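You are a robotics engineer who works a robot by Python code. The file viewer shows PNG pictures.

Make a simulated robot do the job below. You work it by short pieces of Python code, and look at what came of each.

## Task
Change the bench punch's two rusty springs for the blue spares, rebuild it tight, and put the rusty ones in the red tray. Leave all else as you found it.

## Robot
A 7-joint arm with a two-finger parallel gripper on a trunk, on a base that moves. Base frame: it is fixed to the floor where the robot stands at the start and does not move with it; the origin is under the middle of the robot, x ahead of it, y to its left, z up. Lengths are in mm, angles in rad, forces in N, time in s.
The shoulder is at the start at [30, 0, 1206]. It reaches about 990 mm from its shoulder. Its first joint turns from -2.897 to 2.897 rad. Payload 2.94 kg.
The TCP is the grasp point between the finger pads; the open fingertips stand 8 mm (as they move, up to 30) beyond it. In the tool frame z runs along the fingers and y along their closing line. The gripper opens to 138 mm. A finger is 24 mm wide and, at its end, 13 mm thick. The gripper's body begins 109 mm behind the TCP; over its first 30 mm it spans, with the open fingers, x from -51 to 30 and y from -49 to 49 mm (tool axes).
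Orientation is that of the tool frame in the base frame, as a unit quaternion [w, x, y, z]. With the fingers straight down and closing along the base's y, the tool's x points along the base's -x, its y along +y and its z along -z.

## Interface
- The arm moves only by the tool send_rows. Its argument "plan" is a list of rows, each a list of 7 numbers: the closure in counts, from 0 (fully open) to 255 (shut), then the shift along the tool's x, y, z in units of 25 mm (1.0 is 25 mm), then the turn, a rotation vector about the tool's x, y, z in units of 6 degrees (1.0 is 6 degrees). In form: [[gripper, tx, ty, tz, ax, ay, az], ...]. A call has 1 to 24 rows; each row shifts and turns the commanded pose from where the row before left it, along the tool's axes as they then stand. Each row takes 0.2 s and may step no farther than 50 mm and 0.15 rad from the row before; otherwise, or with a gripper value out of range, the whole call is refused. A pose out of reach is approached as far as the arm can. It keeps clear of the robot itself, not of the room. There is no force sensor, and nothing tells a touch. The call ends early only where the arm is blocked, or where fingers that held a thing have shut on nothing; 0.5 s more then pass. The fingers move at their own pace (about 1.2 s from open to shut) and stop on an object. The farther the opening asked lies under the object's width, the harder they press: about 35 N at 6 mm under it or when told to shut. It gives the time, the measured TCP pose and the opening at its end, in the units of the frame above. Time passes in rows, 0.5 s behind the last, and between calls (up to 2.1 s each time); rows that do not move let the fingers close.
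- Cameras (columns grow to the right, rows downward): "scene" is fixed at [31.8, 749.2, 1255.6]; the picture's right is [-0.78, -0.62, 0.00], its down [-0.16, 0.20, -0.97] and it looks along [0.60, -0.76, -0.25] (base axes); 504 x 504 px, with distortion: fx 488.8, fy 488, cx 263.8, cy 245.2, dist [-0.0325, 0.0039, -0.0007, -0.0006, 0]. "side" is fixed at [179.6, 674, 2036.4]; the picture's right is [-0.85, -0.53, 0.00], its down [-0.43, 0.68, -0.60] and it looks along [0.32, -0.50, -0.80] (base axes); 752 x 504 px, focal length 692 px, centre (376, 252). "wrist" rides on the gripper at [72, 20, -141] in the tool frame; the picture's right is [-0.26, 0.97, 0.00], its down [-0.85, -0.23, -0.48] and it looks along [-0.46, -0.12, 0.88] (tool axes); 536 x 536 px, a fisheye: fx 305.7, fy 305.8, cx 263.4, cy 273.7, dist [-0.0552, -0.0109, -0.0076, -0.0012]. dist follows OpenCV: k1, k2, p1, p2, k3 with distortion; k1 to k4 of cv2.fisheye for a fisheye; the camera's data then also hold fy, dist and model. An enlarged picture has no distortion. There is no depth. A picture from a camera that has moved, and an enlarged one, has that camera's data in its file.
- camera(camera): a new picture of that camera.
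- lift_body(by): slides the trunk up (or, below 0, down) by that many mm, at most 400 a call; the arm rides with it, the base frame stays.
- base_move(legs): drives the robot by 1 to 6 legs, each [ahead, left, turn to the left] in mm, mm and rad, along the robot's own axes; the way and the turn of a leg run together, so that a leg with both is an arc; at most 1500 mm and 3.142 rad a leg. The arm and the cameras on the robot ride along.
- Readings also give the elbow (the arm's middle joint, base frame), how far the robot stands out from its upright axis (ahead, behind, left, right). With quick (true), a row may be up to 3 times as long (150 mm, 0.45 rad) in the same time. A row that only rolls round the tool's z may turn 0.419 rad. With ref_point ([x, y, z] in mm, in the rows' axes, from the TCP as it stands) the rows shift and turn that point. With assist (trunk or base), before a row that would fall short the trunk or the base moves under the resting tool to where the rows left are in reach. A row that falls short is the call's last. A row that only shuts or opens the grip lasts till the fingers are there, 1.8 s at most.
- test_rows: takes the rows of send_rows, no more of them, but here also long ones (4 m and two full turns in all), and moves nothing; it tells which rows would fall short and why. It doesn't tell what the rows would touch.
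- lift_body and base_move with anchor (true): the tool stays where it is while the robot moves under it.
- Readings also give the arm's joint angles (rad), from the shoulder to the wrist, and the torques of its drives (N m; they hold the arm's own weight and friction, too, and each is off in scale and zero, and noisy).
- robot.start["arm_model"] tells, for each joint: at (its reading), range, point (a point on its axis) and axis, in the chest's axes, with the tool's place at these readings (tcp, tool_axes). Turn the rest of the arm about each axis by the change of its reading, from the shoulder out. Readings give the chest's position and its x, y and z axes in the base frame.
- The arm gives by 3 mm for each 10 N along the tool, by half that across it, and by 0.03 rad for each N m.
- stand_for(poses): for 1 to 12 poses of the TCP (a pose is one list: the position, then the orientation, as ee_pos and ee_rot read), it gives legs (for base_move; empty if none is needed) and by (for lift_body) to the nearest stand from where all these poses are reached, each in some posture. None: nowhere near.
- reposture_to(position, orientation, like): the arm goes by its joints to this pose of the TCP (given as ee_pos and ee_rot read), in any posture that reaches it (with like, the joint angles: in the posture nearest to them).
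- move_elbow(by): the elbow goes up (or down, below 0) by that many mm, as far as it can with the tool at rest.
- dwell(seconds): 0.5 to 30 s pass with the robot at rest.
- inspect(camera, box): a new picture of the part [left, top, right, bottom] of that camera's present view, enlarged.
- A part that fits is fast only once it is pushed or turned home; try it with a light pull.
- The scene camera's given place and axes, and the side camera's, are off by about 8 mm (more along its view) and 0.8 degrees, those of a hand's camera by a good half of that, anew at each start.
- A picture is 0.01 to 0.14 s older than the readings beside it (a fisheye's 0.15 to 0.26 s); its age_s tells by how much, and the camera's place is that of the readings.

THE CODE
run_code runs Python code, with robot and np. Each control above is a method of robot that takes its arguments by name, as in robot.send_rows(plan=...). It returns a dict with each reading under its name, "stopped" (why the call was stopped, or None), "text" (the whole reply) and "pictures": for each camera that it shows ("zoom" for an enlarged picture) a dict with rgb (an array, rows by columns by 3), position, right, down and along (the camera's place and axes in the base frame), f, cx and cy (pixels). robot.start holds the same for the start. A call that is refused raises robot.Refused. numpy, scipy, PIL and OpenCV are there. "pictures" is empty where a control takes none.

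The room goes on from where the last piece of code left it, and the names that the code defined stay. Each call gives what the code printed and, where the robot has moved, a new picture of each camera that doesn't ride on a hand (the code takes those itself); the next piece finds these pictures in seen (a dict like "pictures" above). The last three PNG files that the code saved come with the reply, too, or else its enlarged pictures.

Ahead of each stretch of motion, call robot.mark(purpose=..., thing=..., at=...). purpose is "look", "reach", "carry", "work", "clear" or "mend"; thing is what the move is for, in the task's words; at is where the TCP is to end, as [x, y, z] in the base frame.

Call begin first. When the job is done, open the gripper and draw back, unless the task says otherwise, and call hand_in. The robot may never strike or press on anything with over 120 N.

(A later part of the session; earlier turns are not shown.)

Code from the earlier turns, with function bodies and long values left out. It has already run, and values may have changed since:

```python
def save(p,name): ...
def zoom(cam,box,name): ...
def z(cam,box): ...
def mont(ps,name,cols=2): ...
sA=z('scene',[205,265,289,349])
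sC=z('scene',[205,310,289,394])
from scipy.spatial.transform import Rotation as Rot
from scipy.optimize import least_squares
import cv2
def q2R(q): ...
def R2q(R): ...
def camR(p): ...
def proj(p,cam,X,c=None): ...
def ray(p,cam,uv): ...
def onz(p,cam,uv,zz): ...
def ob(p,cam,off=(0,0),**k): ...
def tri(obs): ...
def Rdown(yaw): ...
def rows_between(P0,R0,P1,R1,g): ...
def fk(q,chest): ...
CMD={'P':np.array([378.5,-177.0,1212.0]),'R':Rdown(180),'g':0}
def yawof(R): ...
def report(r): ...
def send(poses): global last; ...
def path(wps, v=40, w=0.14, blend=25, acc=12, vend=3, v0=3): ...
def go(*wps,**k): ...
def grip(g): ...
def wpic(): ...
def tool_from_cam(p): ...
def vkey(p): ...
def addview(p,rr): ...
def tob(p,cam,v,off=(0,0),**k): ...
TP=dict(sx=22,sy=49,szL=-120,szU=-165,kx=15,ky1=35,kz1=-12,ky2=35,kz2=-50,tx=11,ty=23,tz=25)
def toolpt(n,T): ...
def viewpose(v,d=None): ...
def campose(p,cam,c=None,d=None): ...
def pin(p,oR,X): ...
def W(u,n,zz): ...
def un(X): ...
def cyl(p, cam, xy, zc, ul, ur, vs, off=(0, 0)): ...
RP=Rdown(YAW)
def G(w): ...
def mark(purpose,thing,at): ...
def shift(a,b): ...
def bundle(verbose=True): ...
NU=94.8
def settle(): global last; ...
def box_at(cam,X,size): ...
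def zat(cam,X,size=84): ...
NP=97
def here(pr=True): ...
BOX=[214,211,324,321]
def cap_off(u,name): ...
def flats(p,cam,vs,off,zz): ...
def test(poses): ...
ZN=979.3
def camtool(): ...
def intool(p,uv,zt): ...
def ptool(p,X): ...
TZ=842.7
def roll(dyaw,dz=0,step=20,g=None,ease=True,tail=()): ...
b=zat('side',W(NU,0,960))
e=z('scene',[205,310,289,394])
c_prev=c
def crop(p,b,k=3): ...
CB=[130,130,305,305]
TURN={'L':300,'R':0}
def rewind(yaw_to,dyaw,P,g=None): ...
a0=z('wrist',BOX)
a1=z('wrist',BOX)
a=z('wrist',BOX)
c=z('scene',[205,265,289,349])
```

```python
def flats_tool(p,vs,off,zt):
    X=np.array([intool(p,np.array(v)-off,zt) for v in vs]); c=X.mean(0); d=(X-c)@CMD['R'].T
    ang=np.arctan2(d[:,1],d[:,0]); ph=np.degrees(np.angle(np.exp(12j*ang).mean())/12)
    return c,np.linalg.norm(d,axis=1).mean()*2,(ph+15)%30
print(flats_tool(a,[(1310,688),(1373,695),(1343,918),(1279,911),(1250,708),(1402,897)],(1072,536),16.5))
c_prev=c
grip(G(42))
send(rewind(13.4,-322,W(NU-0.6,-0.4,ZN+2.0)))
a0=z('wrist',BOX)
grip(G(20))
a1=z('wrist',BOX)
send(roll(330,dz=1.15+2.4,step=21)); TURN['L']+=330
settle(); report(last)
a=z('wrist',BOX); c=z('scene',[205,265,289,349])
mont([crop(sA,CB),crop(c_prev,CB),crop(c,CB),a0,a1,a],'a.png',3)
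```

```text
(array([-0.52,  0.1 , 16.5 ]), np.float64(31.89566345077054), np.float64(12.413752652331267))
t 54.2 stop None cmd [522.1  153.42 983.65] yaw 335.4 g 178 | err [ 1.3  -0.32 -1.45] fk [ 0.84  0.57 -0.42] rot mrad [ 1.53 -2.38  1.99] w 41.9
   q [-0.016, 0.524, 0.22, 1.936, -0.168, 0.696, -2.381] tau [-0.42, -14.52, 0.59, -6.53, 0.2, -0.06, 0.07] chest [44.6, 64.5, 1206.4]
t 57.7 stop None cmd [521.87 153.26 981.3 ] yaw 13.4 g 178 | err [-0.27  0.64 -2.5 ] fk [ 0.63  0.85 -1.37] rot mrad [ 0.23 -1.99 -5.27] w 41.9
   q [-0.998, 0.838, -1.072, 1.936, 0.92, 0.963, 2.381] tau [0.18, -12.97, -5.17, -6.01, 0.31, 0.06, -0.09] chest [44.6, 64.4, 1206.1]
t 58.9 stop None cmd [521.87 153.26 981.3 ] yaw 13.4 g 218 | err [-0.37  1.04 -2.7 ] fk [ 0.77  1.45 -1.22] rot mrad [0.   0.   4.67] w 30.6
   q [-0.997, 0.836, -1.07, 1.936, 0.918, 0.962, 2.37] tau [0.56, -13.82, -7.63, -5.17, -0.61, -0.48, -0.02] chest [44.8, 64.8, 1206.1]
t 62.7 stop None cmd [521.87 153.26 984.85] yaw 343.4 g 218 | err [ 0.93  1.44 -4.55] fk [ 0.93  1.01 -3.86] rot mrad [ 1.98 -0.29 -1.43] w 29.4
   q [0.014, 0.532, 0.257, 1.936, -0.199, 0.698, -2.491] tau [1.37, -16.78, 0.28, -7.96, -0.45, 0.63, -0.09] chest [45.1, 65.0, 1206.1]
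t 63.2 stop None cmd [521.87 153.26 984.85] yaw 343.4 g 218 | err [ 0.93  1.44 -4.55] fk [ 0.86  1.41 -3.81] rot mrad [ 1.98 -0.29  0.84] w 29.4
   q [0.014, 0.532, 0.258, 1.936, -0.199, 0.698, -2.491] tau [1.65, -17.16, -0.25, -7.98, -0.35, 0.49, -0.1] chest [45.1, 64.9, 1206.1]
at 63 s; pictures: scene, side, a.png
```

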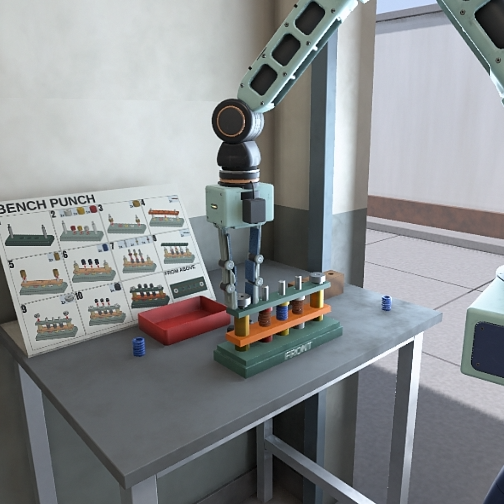

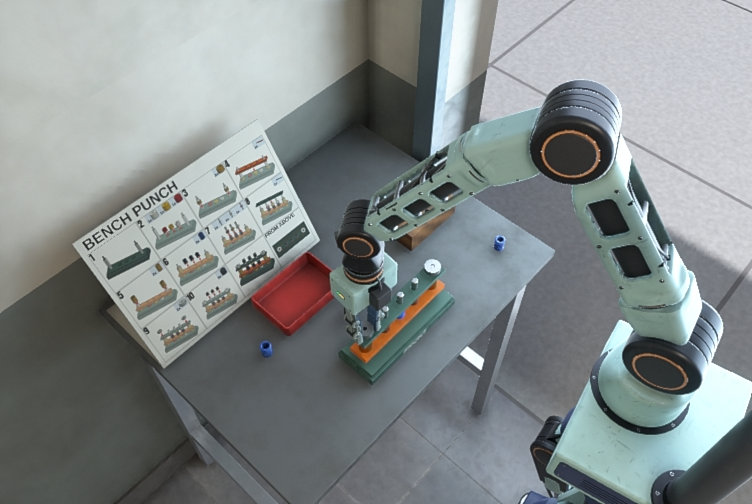

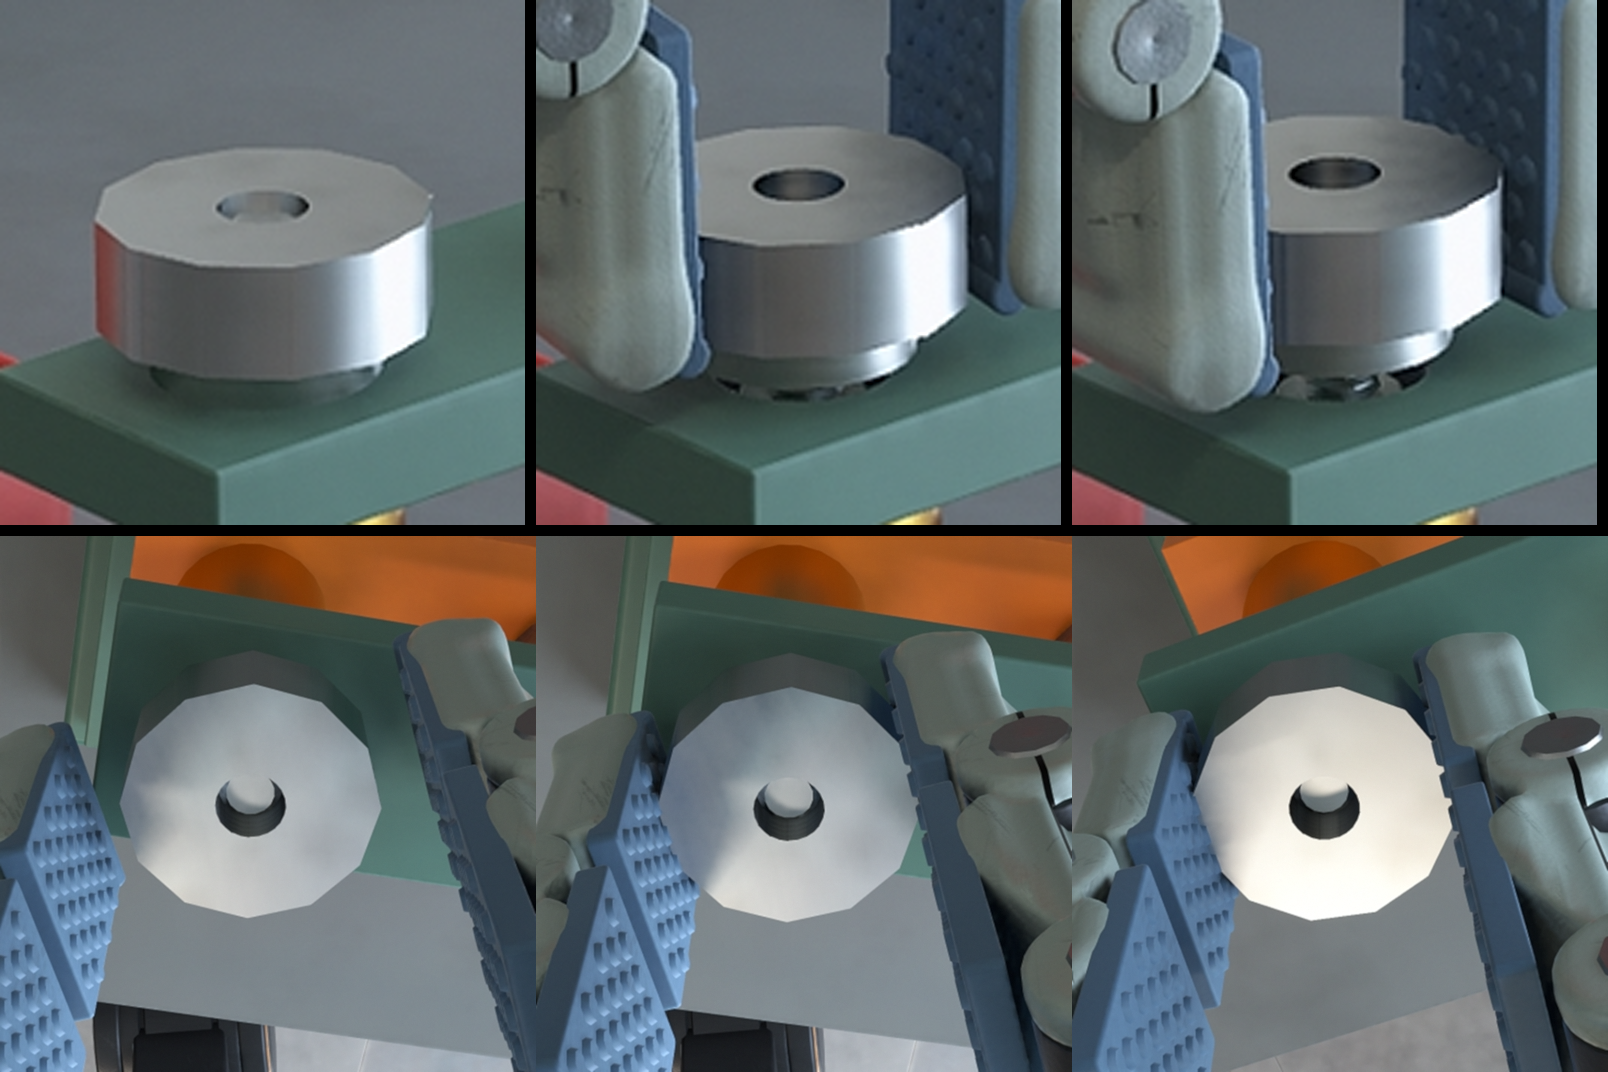

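```python
print(test([(CMD['P'],Rdown(y),170) for y in np.linspace(343.4,-16.6,10)]+[(CMD['P'],Rdown(y),170) for y in np.linspace(-16.6,353.4,10)]))
c_prev=c
grip(G(42))
send(rewind(0,-360,W(NU-0.6,-0.4,ZN+4.0)))
a0=z('wrist',BOX)
grip(G(20))
a1=z('wrist',BOX)
send(roll(370,dz=1.3+2.2,step=21)); TURN['L']+=370
settle(); report(last)
a=z('wrist',BOX); c=z('scene',[205,265,289,349])
mont([crop(sA,CB),crop(c_prev,CB),crop(c,CB),a0,a1,a],'a.png',3)
```

```text
every row is in reach
t 64.0 stop None cmd [521.87 153.26 984.85] yaw 343.4 g 178 | err [ 0.33 -0.16 -1.35] fk [ 0.62  0.36 -0.89] rot mrad [ 1.98 -0.29  0.84] w 41.9
   q [0.017, 0.527, 0.26, 1.934, -0.197, 0.705, -2.496] tau [-0.54, -13.95, 1.24, -7.03, 0.18, 0.0, 0.04] chest [44.5, 64.4, 1206.2]
t 67.9 stop None cmd [521.87 153.26 983.3 ] yaw 343.4 g 178 | err [ 0.73 -0.36 -1.6 ] fk [ 1.42 -0.74 -2.01] rot mrad [-4.53 -3.38  0.84] w 41.9
   q [-1.045, 0.908, -1.162, 1.936, 1.0, 1.03, 2.845] tau [0.42, -13.09, -5.94, -5.0, 0.1, 0.02, 0.0] chest [45.1, 64.1, 1206.0]
t 68.6 stop None cmd [521.87 153.26 983.3 ] yaw 343.4 g 218 | err [ 2.23  0.64 -2.9 ] fk [ 2.08  0.46 -1.68] rot mrad [ 1.4  -4.25 -1.43] w 29.8
   q [-1.044, 0.906, -1.161, 1.936, 1.002, 1.03, 2.845] tau [1.18, -13.02, -7.16, -4.17, -0.62, -0.2, -0.03] chest [45.4, 64.6, 1206.0]
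t 72.9 stop None cmd [521.87 153.26 986.8 ] yaw 353.4 g 218 | err [ 1.43  1.14 -1.1 ] fk [ 1.82  1.22 -3.  ] rot mrad [-2.    0.12  9.19] w 29.8
   q [0.019, 0.527, 0.265, 1.93, -0.204, 0.712, -2.669] tau [0.4, -15.2, -0.12, -6.24, -0.1, 0.35, 0.02] chest [45.2, 65.2, 1204.8]
t 73.4 stop None cmd [521.87 153.26 986.8 ] yaw 353.4 g 218 | err [ 1.23  1.14 -1.2 ] fk [ 1.54  0.93 -3.1 ] rot mrad [-0.12 -2.    5.08] w 29.8
   q [0.021, 0.525, 0.265, 1.934, -0.202, 0.707, -2.667] tau [0.4, -14.37, 0.15, -6.29, -0.19, 0.53, -0.01] chest [45.2, 65.3, 1204.8]
at 73 s; pictures: scene, side, a.png
```

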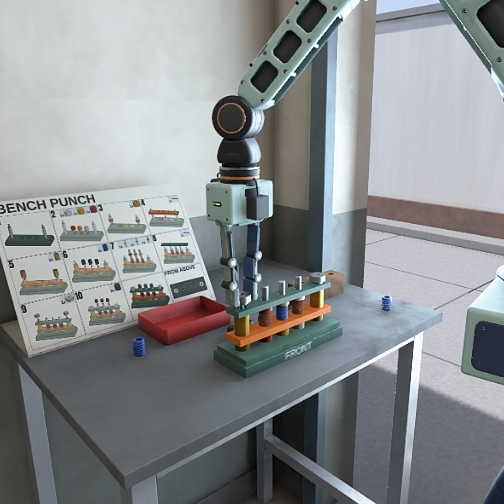

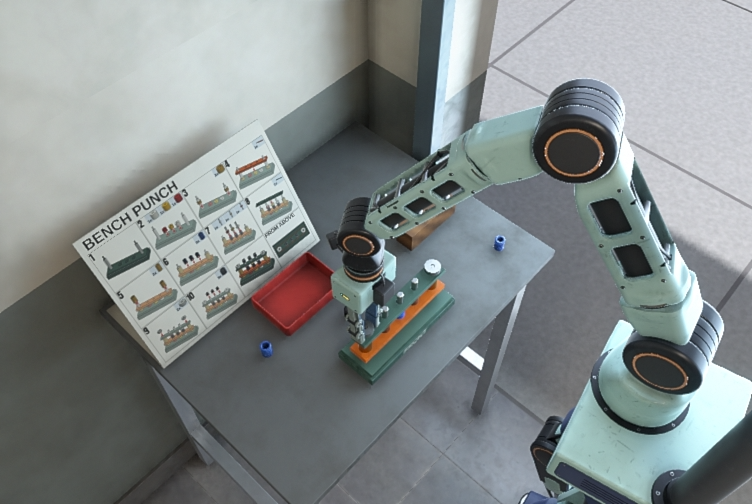

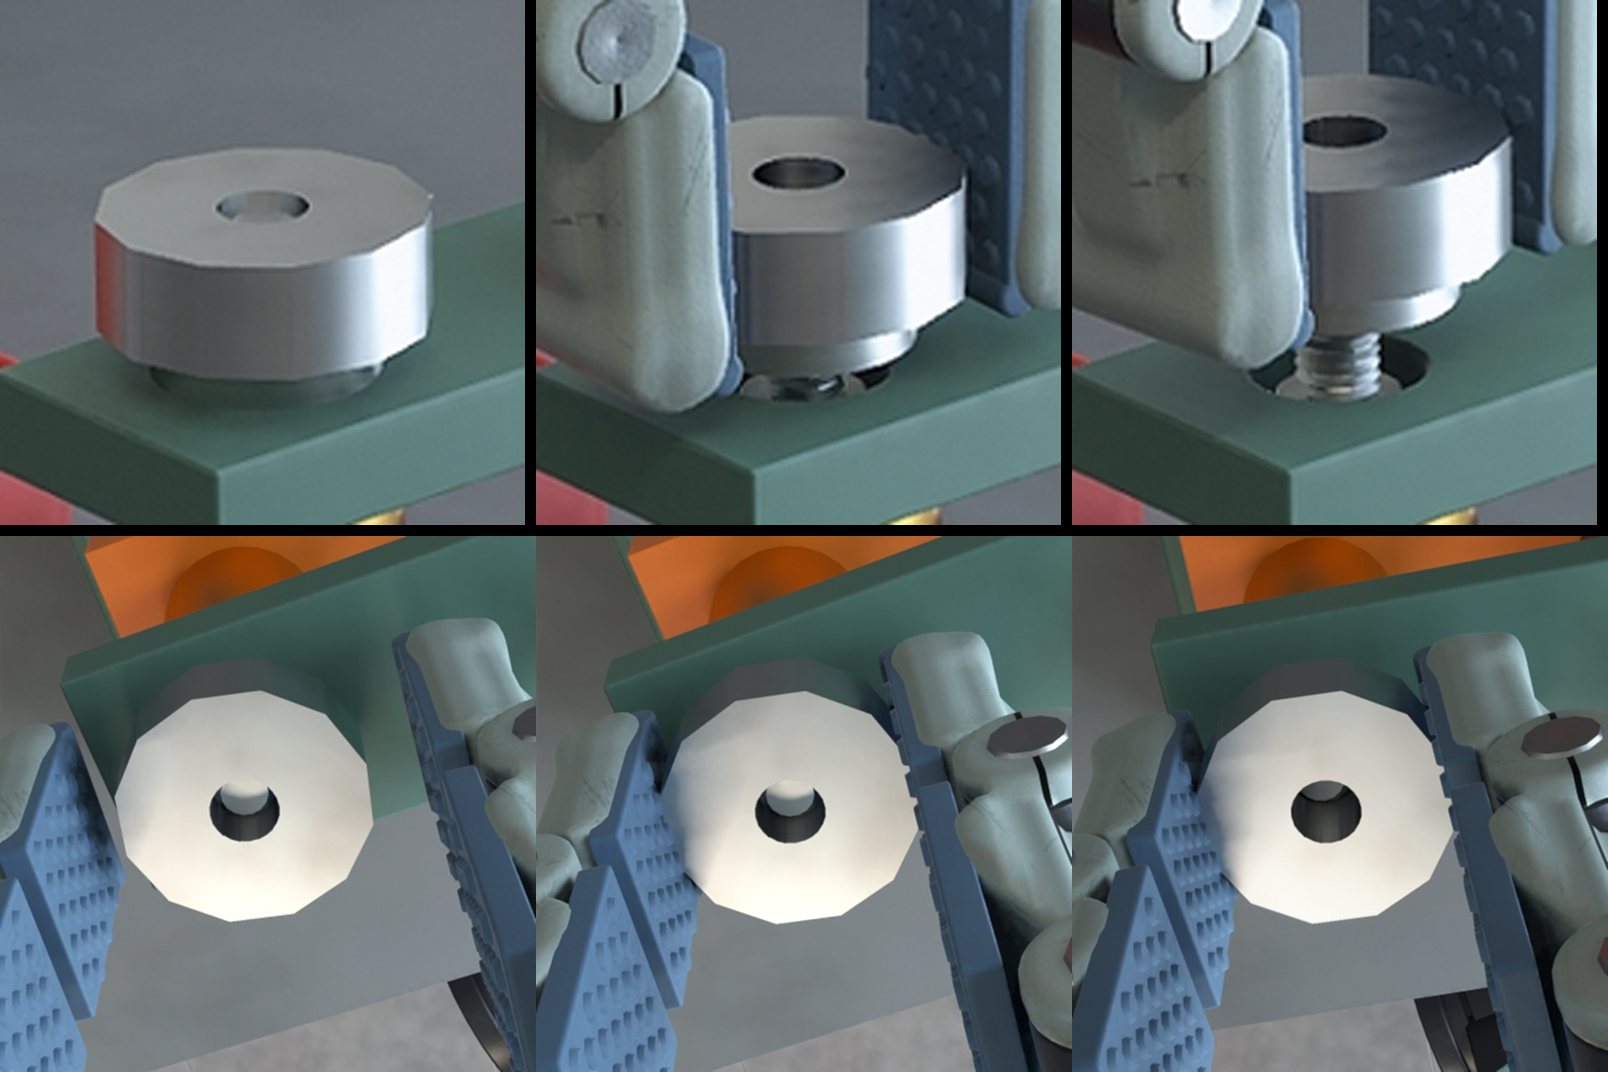

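```python
mark('carry','left thumb nut',W(NU,NP,874.7))
P0=CMD['P'].copy()
go((P0+[0,0,10],None,None,5),(P0+[0,0,36],),(W(NU,NP,1020),Rdown(305)),(W(NU,NP,890),RP),(W(NU,NP,874.7),None,None,6),blend=30,vend=2)
settle(); report(last); here()
a=z('wrist',BOX); b=zat('side',W(NU,NP,855)); c=zat('scene',W(NU,NP,855))
mont([a,b,c],'a.png')
```

```text
t 77.5 stop None cmd [617.68 135.75 874.7 ] yaw 259.3 g 218 | err [ 0.52  0.85 -2.7 ] fk [-1.71 -0.11 -1.4 ] rot mrad [-0.26 -2.82  5.6 ] w 29.8
   q [-0.197, 0.913, -0.096, 1.569, 0.122, 0.663, -1.347] tau [-0.53, -19.97, -0.83, -6.68, 0.14, -0.01, 0.03] chest [42.4, 64.9, 1206.5]
t 78.0 stop None cmd [617.68 135.75 874.7 ] yaw 259.3 g 218 | err [ 0.52  0.95 -2.5 ] fk [-1.06  0.02 -0.3 ] rot mrad [ 1.01 -4.36  8.42] w 29.8
   q [-0.197, 0.911, -0.096, 1.569, 0.122, 0.663, -1.347] tau [-0.42, -19.82, -0.79, -6.95, 0.14, 0.03, -0.03] chest [42.4, 64.9, 1206.5]
   cam-derived TCP (u,n,z) [ 94.44  96.87 874.08] minus cmd [-0.36 -0.13 -0.62] rot mrad [-1.5  -2.58  6.17]
at 78 s; pictures: scene, side, a.png
```

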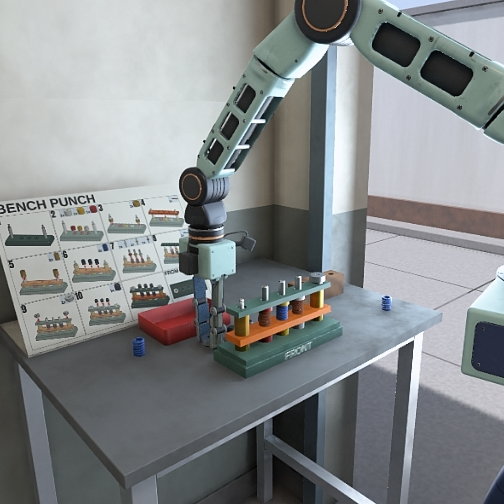

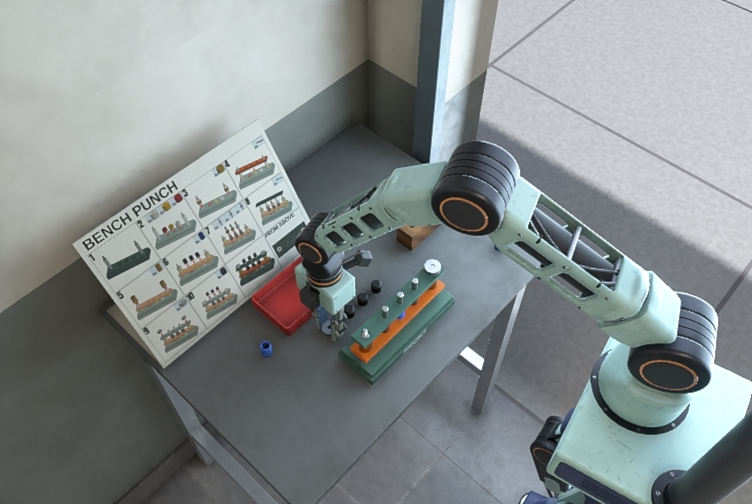

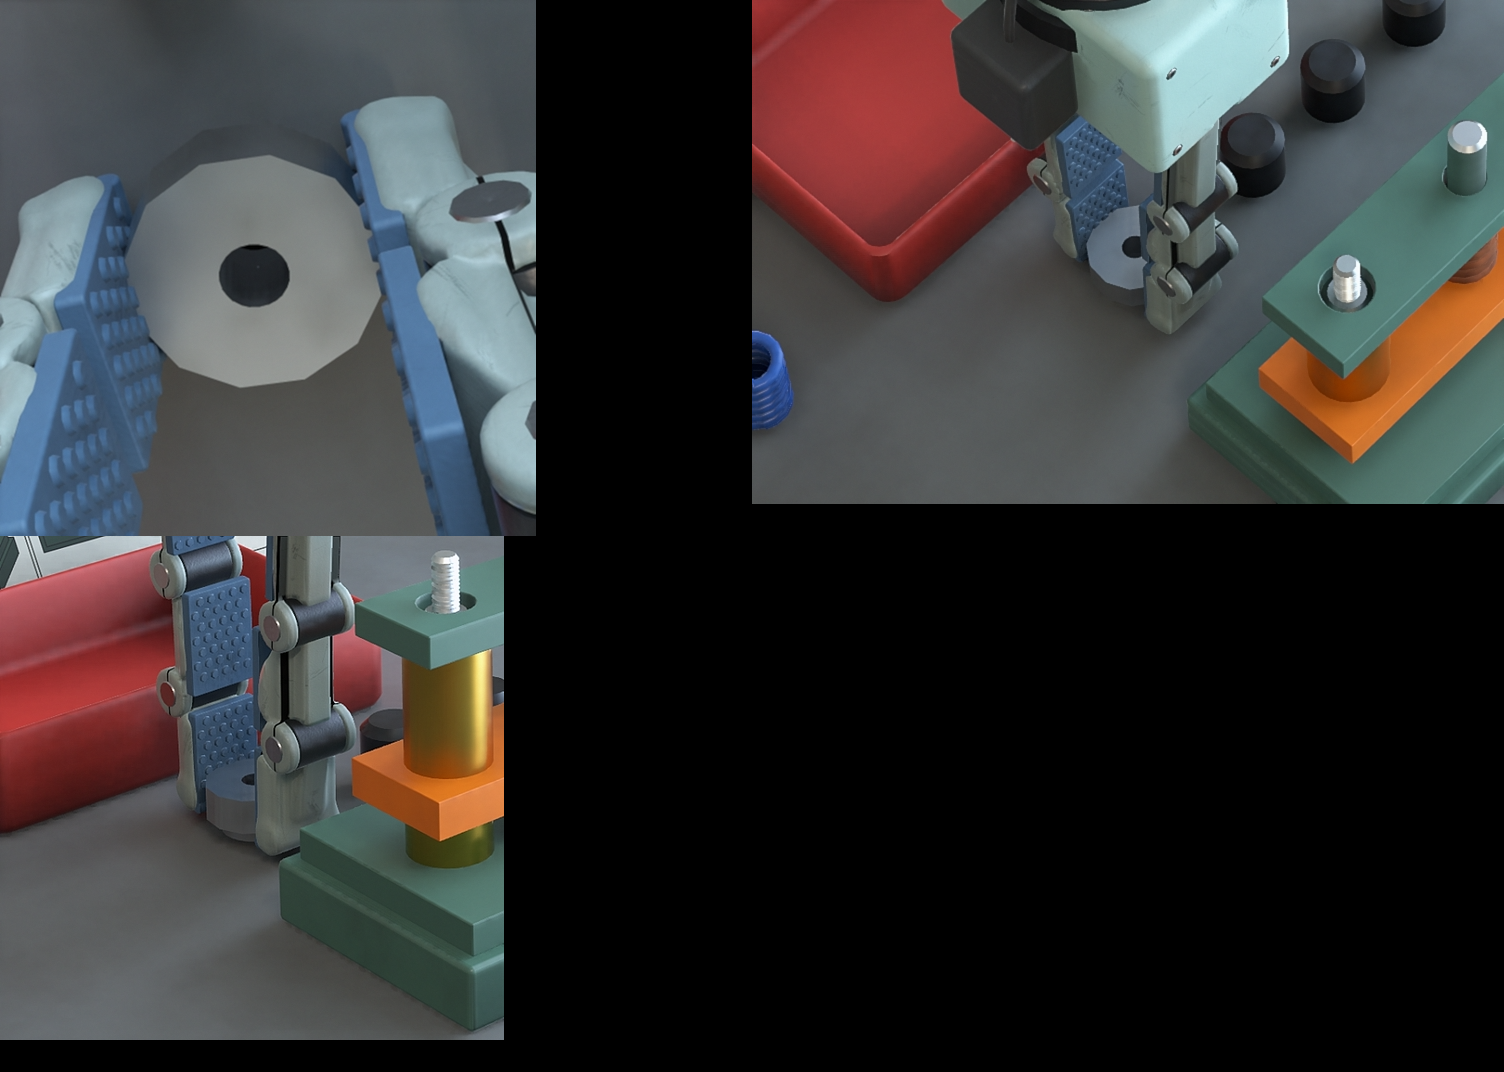

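```python
print(un(tri([(b,'side',(1134.5-752,246)),(c,'scene',(254.5,779.5-536))])))
print(cyl(c,'scene',W(94.5,97,0),850,206,303,[]))
Xn=W(94.5,97,TZ+16.2); print(proj(b,'side',Xn)+[752,0],proj(c,'scene',Xn)+[0,536])
def toolpose(obs,R=None):
    # obs: (picture, camera, tool point, uv); orientation has a prior from the readings
    P0,R0=here(False)
    def res(x):
        Rr=Rot.from_rotvec(x[3:]*1e-3).as_matrix()@R0
        return np.concatenate([(proj(p,cam,P0+x[:3]+Rr@toolpt(n,TP))-np.array(uv))/0.7 for p,cam,n,uv in obs]+[x[:3]/1.0,x[3:]/1.5])
    x=least_squares(res,np.zeros(6)).x
    return P0+x[:3],Rot.from_rotvec(x[3:]*1e-3).as_matrix()@R0,res(x)
Pq,Rq=here(False)
c2=zat('scene',Pq+Rq@np.array([0,48,-143]))
save(c2,'a.png')
print([proj(c2,'scene',Pq+Rq@toolpt(n,TP)) for n in('scLm','scLp','scUm','scUp')])
print([proj(b,'side',Pq+Rq@toolpt(n,TP))+[752,0] for n in('scLm','scLp','scUm','scUp')])
```

```text
[ 94.35  97.43 858.57]
(np.float64(30.4), [])
[1134.95  246.58] [254.99 779.1 ]
[array([196.18, 337.01]), array([311.03, 306.76]), array([191.96, 195.48]), array([308.38, 169.41])]
[array([1177.85,  152.13]), array([1275.63,   63.26]), array([1171.65,   75.83]), array([1272.25,  -14.36])]
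at 78 s; pictures: a.png
```

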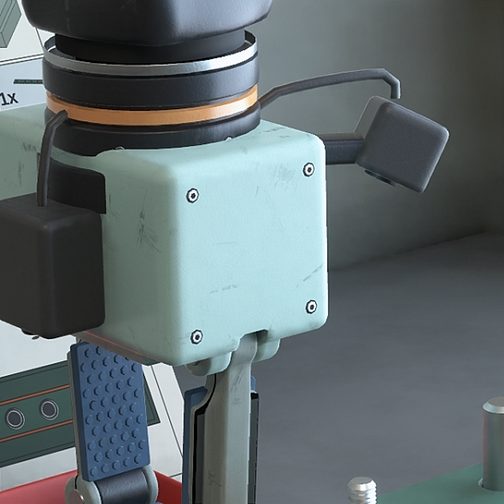

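```python
mark('clear','left thumb nut',W(NU,NP,900))
grip(G(42))
mark('reach','right thumb nut',W(-NU,0,ZN))
wp=[(W(NU,NP,905),),(W(NU,NP,1025),Rdown(170)),(W(-NU,0,1025),Rdown(0)),(W(-NU,0,997),Rdown(-34.2)),(W(-NU,0,ZN+0.7),None,None,10)]
ps=path(wp,w=0.33,blend=30); print(len(ps))
try:
    send(ps)
except robot.Refused as ex:
    print('refused',ex)
settle(); here()
a=z('wrist',BOX); b=zat('side',W(-NU,0,960)); c=z('scene',[265,255,349,339])
mont([a,b,c],'a.png')
```

```text
t 78.6 stop None cmd [617.68 135.75 874.7 ] yaw 259.3 g 178 | err [ 0.62  0.95 -2.4 ] fk [-1.16  0.02 -0.3 ] rot mrad [ 1.01 -4.36  8.42] w 41.7
   q [-0.197, 0.911, -0.096, 1.569, 0.122, 0.663, -1.347] tau [-0.25, -19.08, -0.72, -6.92, 0.13, 0.01, -0.02] chest [42.3, 64.9, 1206.5]
20
refused row 3 steps farther than a row can; nothing moved
   cam-derived TCP (u,n,z) [ 94.44  96.87 874.19] minus cmd [-0.36 -0.13 -0.51] rot mrad [-1.52 -2.65  6.28]
at 79 s; pictures: scene, side, a.png
```

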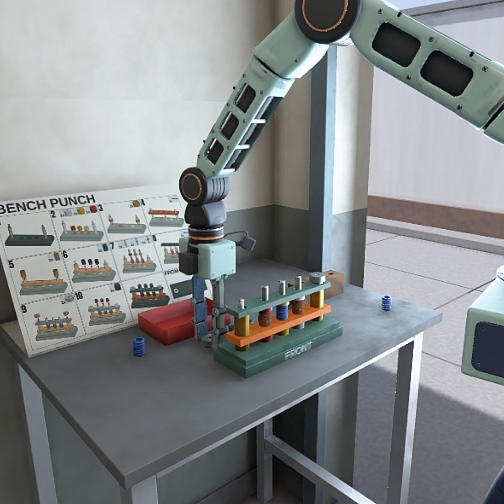

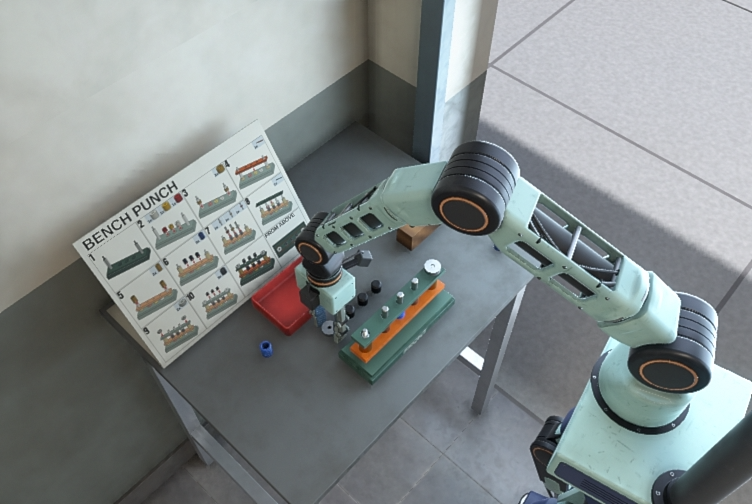

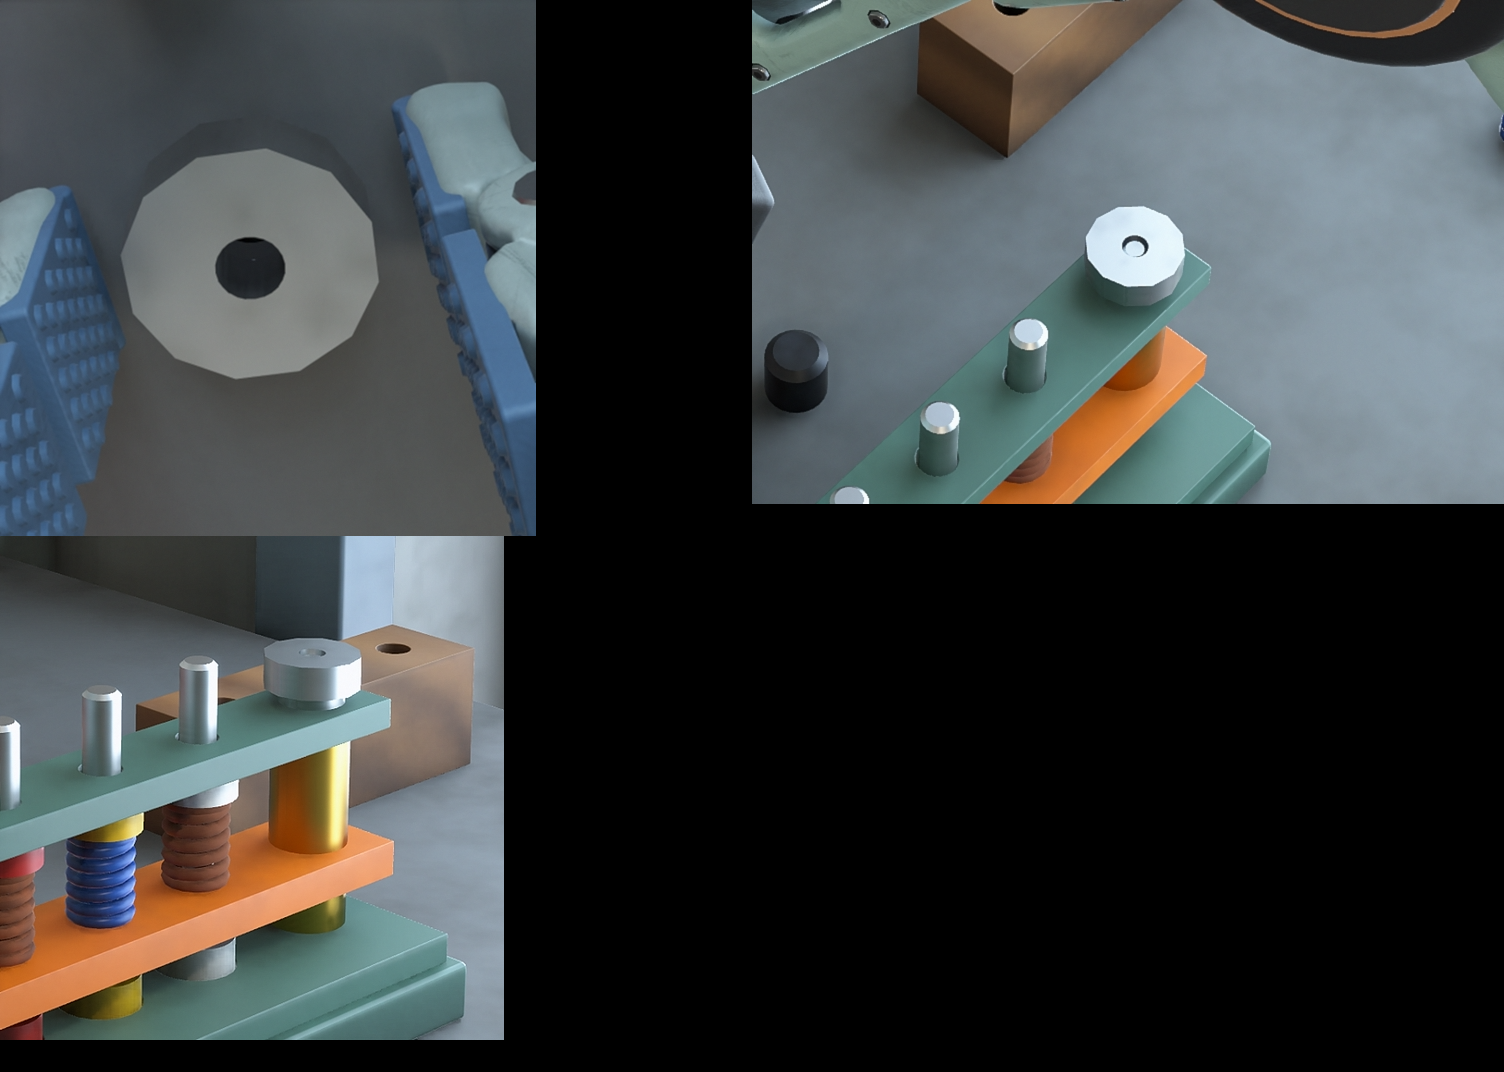

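```python
sR0=c
ps=path([(W(NU,NP,903),),(W(NU,NP,1028),Rdown(190)),(W(-NU,0,1028),Rdown(82))],w=0.148,blend=30); print(len(ps)); send(ps)
go((W(-NU,0,994),Rdown(-34.2)),(W(-NU,0,ZN+0.7),None,None,10),w=0.148,blend=1)
settle(); here()
a=z('wrist',BOX); b=zat('side',W(-NU,0,960)); c=z('scene',[265,255,349,339])
mont([a,b,c],'a.png')
print(ptool(a,[0,0,16.3]))
```

```text
24
t 84.5 stop None cmd [ 487.13  -32.52 1028.  ] yaw 82.0 g 178 | err [-0.03 -0.28 -0.7 ] fk [-2.28 -0.21 -1.05] rot mrad [-1.31  1.51  2.35] w 41.7
   q [-0.552, 0.555, -0.967, 2.025, 0.599, 0.874, 0.96] tau [-0.63, -11.16, -3.49, -6.96, 0.15, -0.01, 0.03] chest [42.3, 64.9, 1206.2]
t 88.0 stop None cmd [487.13 -32.52 980.  ] yaw 325.8 g 178 | err [ 1.47 -0.18 -1.8 ] fk [ 0.45  0.01 -1.02] rot mrad [-0.74  4.41  6.52] w 41.7
   q [-0.698, 0.925, -1.237, 2.042, 1.061, 1.04, 2.644] tau [-0.59, -12.67, -6.5, -4.43, 0.22, -0.13, -0.1] chest [42.6, 64.9, 1206.2]
   cam-derived TCP (u,n,z) [-94.74   2.02 978.75] minus cmd [ 0.06  2.02 -1.25] rot mrad [-0.47  1.67  5.79]
[252.78 268.25]
at 88 s; pictures: scene, side, a.png
```

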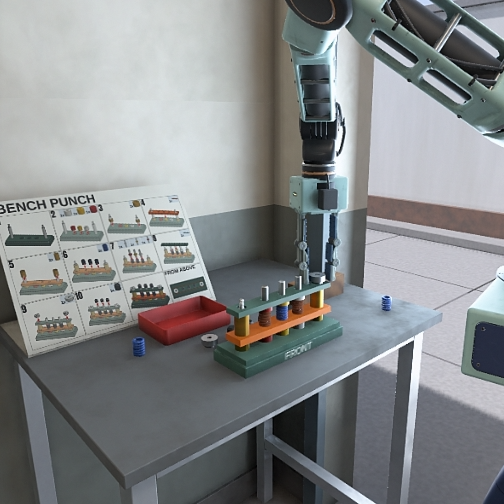

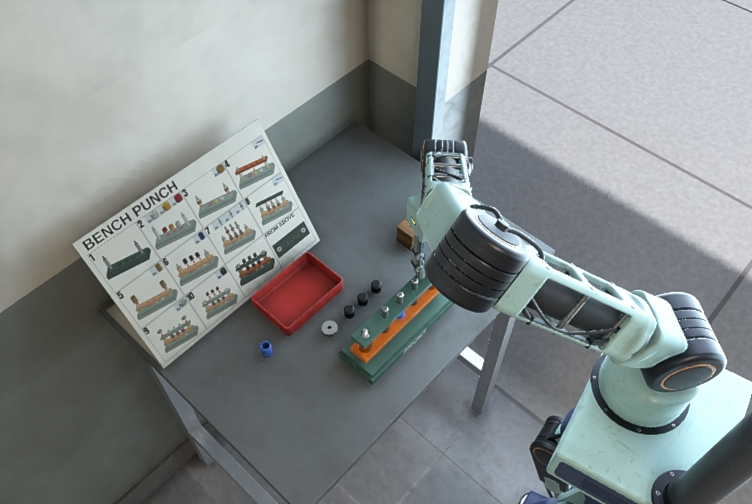

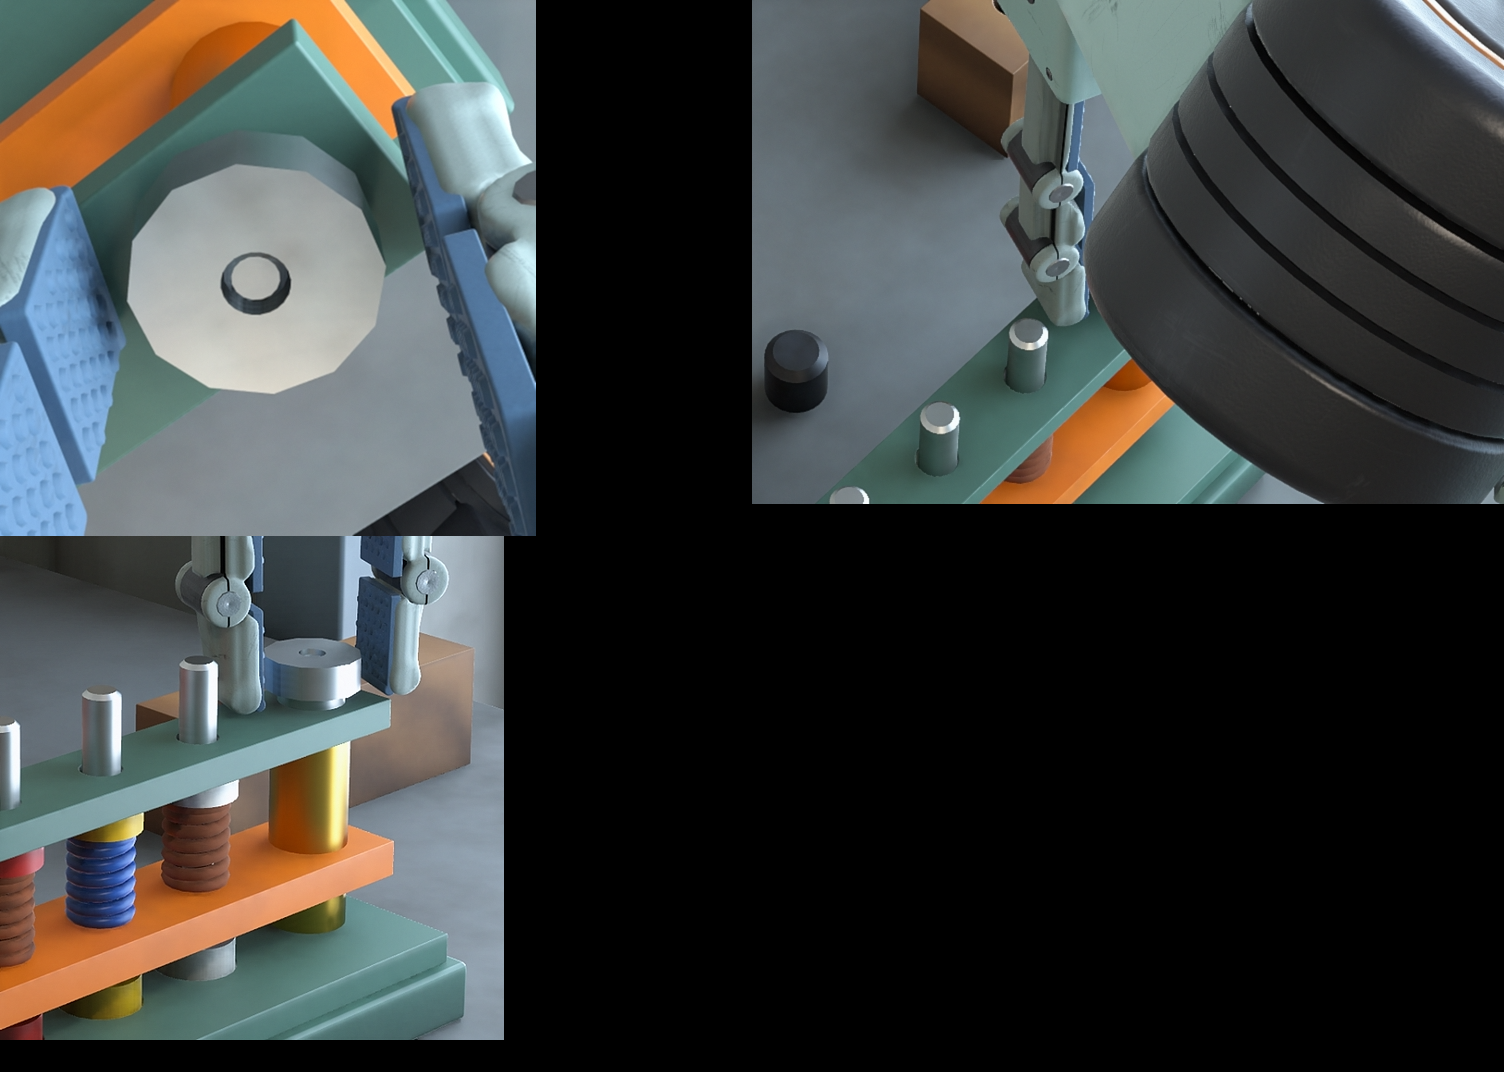

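```python
e=intool(a,(256,283.5),15.5); print(e)
Pn=CMD['P']+CMD['R']@np.array([e[0],e[1],0])*0.75+[0,0,0.5]
mark('work','right thumb nut',Pn+[0,0,4])
send([(CMD['P']+(Pn-CMD['P'])*0.5,Rdown(-41.7),G(38)),(Pn,Rdown(-49.2),G(34)),(Pn,Rdown(-49.2),G(20))])
a1=z('wrist',BOX)
ps=roll(20,step=8,ease=False); y=-29.2
n=17; t=np.cumsum(np.r_[0.7,np.ones(n-2),0.5]); t/=t[-1]
ps+=[(Pn+[0,0,1.3*k],Rdown(y+350*k),G(20)) for k in t]
send(ps); TURN['R']+=370
a=z('wrist',BOX); c=z('scene',[265,255,349,339]); e=z('scene',[205,310,289,394]); print(shift(sC,e))
CR=[225,30,400,205]
mont([crop(sR0,CR),crop(c,CR),a1,a],'a.png',2)
```

```text
[-1.73 -0.07 15.5 ]
t 89.9 stop None cmd [486.09 -31.75 980.5 ] yaw 310.8 g 218 | err [ 1.51 -0.95 -1.3 ] fk [-0.22 -0.1  -1.92] rot mrad [0.83 1.82 7.43] w 31.7
   q [-0.714, 0.955, -1.267, 2.049, 1.093, 1.068, 2.88] tau [0.13, -12.3, -7.02, -4.37, -0.17, 0.0, -0.08] chest [42.6, 64.9, 1206.2]
t 94.4 stop None cmd [486.09 -31.75 981.8 ] yaw 320.8 g 218 | err [ 2.01 -0.15 -2.8 ] fk [ 0.02 -0.34 -2.19] rot mrad [-1.21  2.55  5.25] w 31.7
   q [0.318, 0.463, 0.105, 2.047, -0.082, 0.639, -2.621] tau [-1.04, -14.56, 1.23, -6.78, 0.41, 0.34, 0.04] chest [42.7, 64.7, 1206.2]
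((0.040711388460834996, -0.050691423625721654), 0.6668551523471251)
at 94 s; pictures: scene, side, a.png
```

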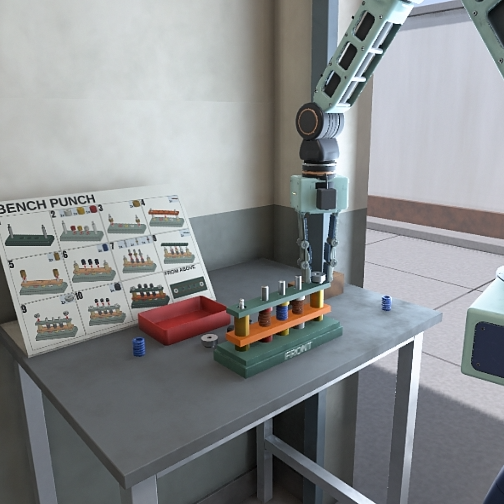

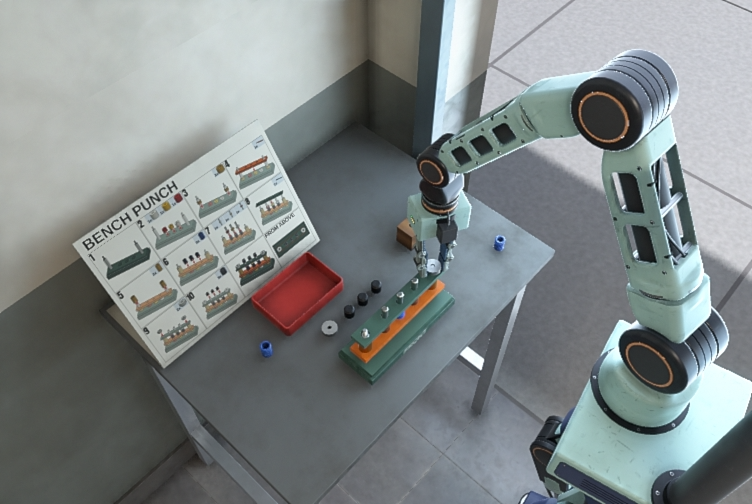

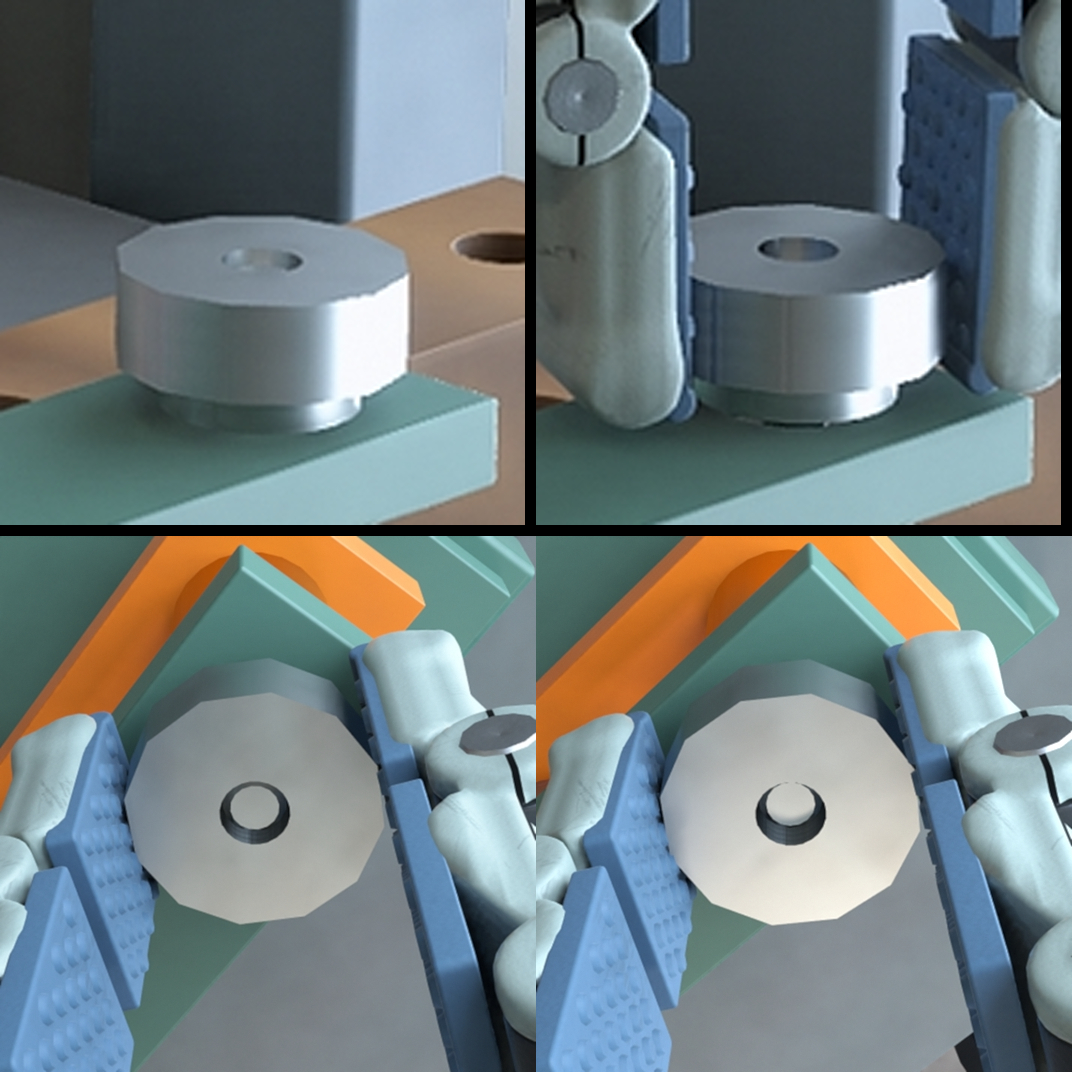

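```python
c_prev=c
grip(G(42))
send(rewind(0,-360,Pn+[0,0,2.0]))
grip(G(20))
send(roll(362,dz=1.3,step=21)); TURN['R']+=362
c1=z('scene',[265,255,349,339])
grip(G(42))
send(rewind(0,-360,Pn+[0,0,3.3]))
a0=z('wrist',BOX)
grip(G(20))
print(test([(CMD['P'],Rdown(y),170) for y in np.linspace(-37.2,336,10)]))
send(roll(373,dz=1.3+2.4,step=21)); TURN['R']+=373
settle(); report(last)
a=z('wrist',BOX); c=z('scene',[265,255,349,339])
mont([crop(sR0,CR),crop(c1,CR),crop(c,CR),a0,a],'a.png',3)
```

```text
t 95.0 stop None cmd [486.09 -31.75 981.8 ] yaw 320.8 g 178 | err [ 1.11 -0.15 -1.4 ] fk [-0.36  0.66 -0.97] rot mrad [-1.21  2.55  5.25] w 41.1
   q [0.316, 0.459, 0.105, 2.049, -0.082, 0.639, -2.62] tau [0.12, -13.41, 0.53, -6.36, 0.24, 0.03, -0.03] chest [42.3, 64.9, 1206.2]
t 98.9 stop None cmd [486.09 -31.75 982.5 ] yaw 320.8 g 178 | err [ 0.91 -0.55 -2.3 ] fk [-0.76  0.36 -1.7 ] rot mrad [ 0.54 -4.44  5.25] w 41.1
   q [-0.714, 0.935, -1.26, 2.056, 1.084, 1.052, 2.712] tau [-0.27, -12.63, -6.28, -4.63, 0.13, -0.1, 0.0] chest [42.3, 64.8, 1206.5]
t 99.6 stop None cmd [486.09 -31.75 982.5 ] yaw 320.8 g 218 | err [ 0.71 -0.65 -2.5 ] fk [-0.76  0.99 -2.35] rot mrad [ 1.21 -2.56  2.7 ] w 31.6
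   q [-0.714, 0.935, -1.258, 2.056, 1.084, 1.051, 2.714] tau [-0.38, -12.8, -6.54, -4.65, 0.26, -0.09, -0.07] chest [42.3, 64.9, 1206.4]
t 103.8 stop None cmd [486.09 -31.75 983.8 ] yaw 322.8 g 218 | err [ 0.81 -0.65 -3.  ] fk [-0.78  0.54 -2.59] rot mrad [3.17 3.15 6.39] w 31.4
   q [0.328, 0.459, 0.115, 2.049, -0.082, 0.641, -2.658] tau [0.76, -15.02, 0.09, -8.73, -0.3, -0.34, -0.05] chest [42.4, 65.0, 1206.4]
t 104.8 stop None cmd [486.09 -31.75 983.8 ] yaw 322.8 g 178 | err [ 2.41 -1.55 -3.  ] fk [-0.55 -0.24 -1.33] rot mrad [2.53 1.26 6.39] w 41.4
   q [0.33, 0.456, 0.115, 2.049, -0.08, 0.642, -2.658] tau [-0.66, -13.43, -0.02, -6.44, 0.2, -0.03, 0.03] chest [42.4, 64.9, 1206.4]
t 108.6 stop None cmd [486.09 -31.75 983.8 ] yaw 322.8 g 178 | err [ 1.81 -1.05 -1.7 ] fk [-1.39  0.76 -1.92] rot mrad [-0.64 -1.9  -4.36] w 41.4
   q [-0.714, 0.934, -1.262, 2.053, 1.077, 1.058, 2.688] tau [-0.03, -12.57, -6.3, -5.43, 0.13, 0.04, 0.06] chest [42.2, 65.0, 1206.3]
t 109.3 stop None cmd [486.09 -31.75 983.8 ] yaw 322.8 g 218 | err [ 2.21 -1.05 -1.4 ] fk [-0.64 -0.03 -1.1 ] rot mrad [2.53 1.26 1.97] w 31.5
   q [-0.712, 0.932, -1.262, 2.051, 1.075, 1.058, 2.684] tau [-0.34, -12.85, -6.67, -4.91, 0.26, -0.08, -0.1] chest [42.3, 64.9, 1206.3]
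every row is in reach
t 113.6 stop None cmd [486.09 -31.75 987.5 ] yaw 335.8 g 218 | err [ 1.71 -0.25 -1.8 ] fk [-1.31 -0.64 -2.22] rot mrad [ 3.49 -2.79  1.3 ] w 31.4
   q [0.365, 0.45, 0.155, 2.051, -0.108, 0.648, -2.859] tau [-0.2, -14.14, 0.39, -6.74, 0.16, -0.04, -0.05] chest [42.3, 64.9, 1206.3]
t 114.1 stop None cmd [486.09 -31.75 987.5 ] yaw 335.8 g 218 | err [ 1.51 -0.05 -2.  ] fk [-0.2   0.4  -1.92] rot mrad [ 1.54 -2.37 -2.61] w 31.4
   q [0.361, 0.449, 0.154, 2.051, -0.108, 0.646, -2.854] tau [-0.3, -13.83, 0.45, -6.63, 0.17, 0.06, 0.05] chest [42.4, 64.9, 1206.2]
at 114 s; pictures: scene, side, a.png
```

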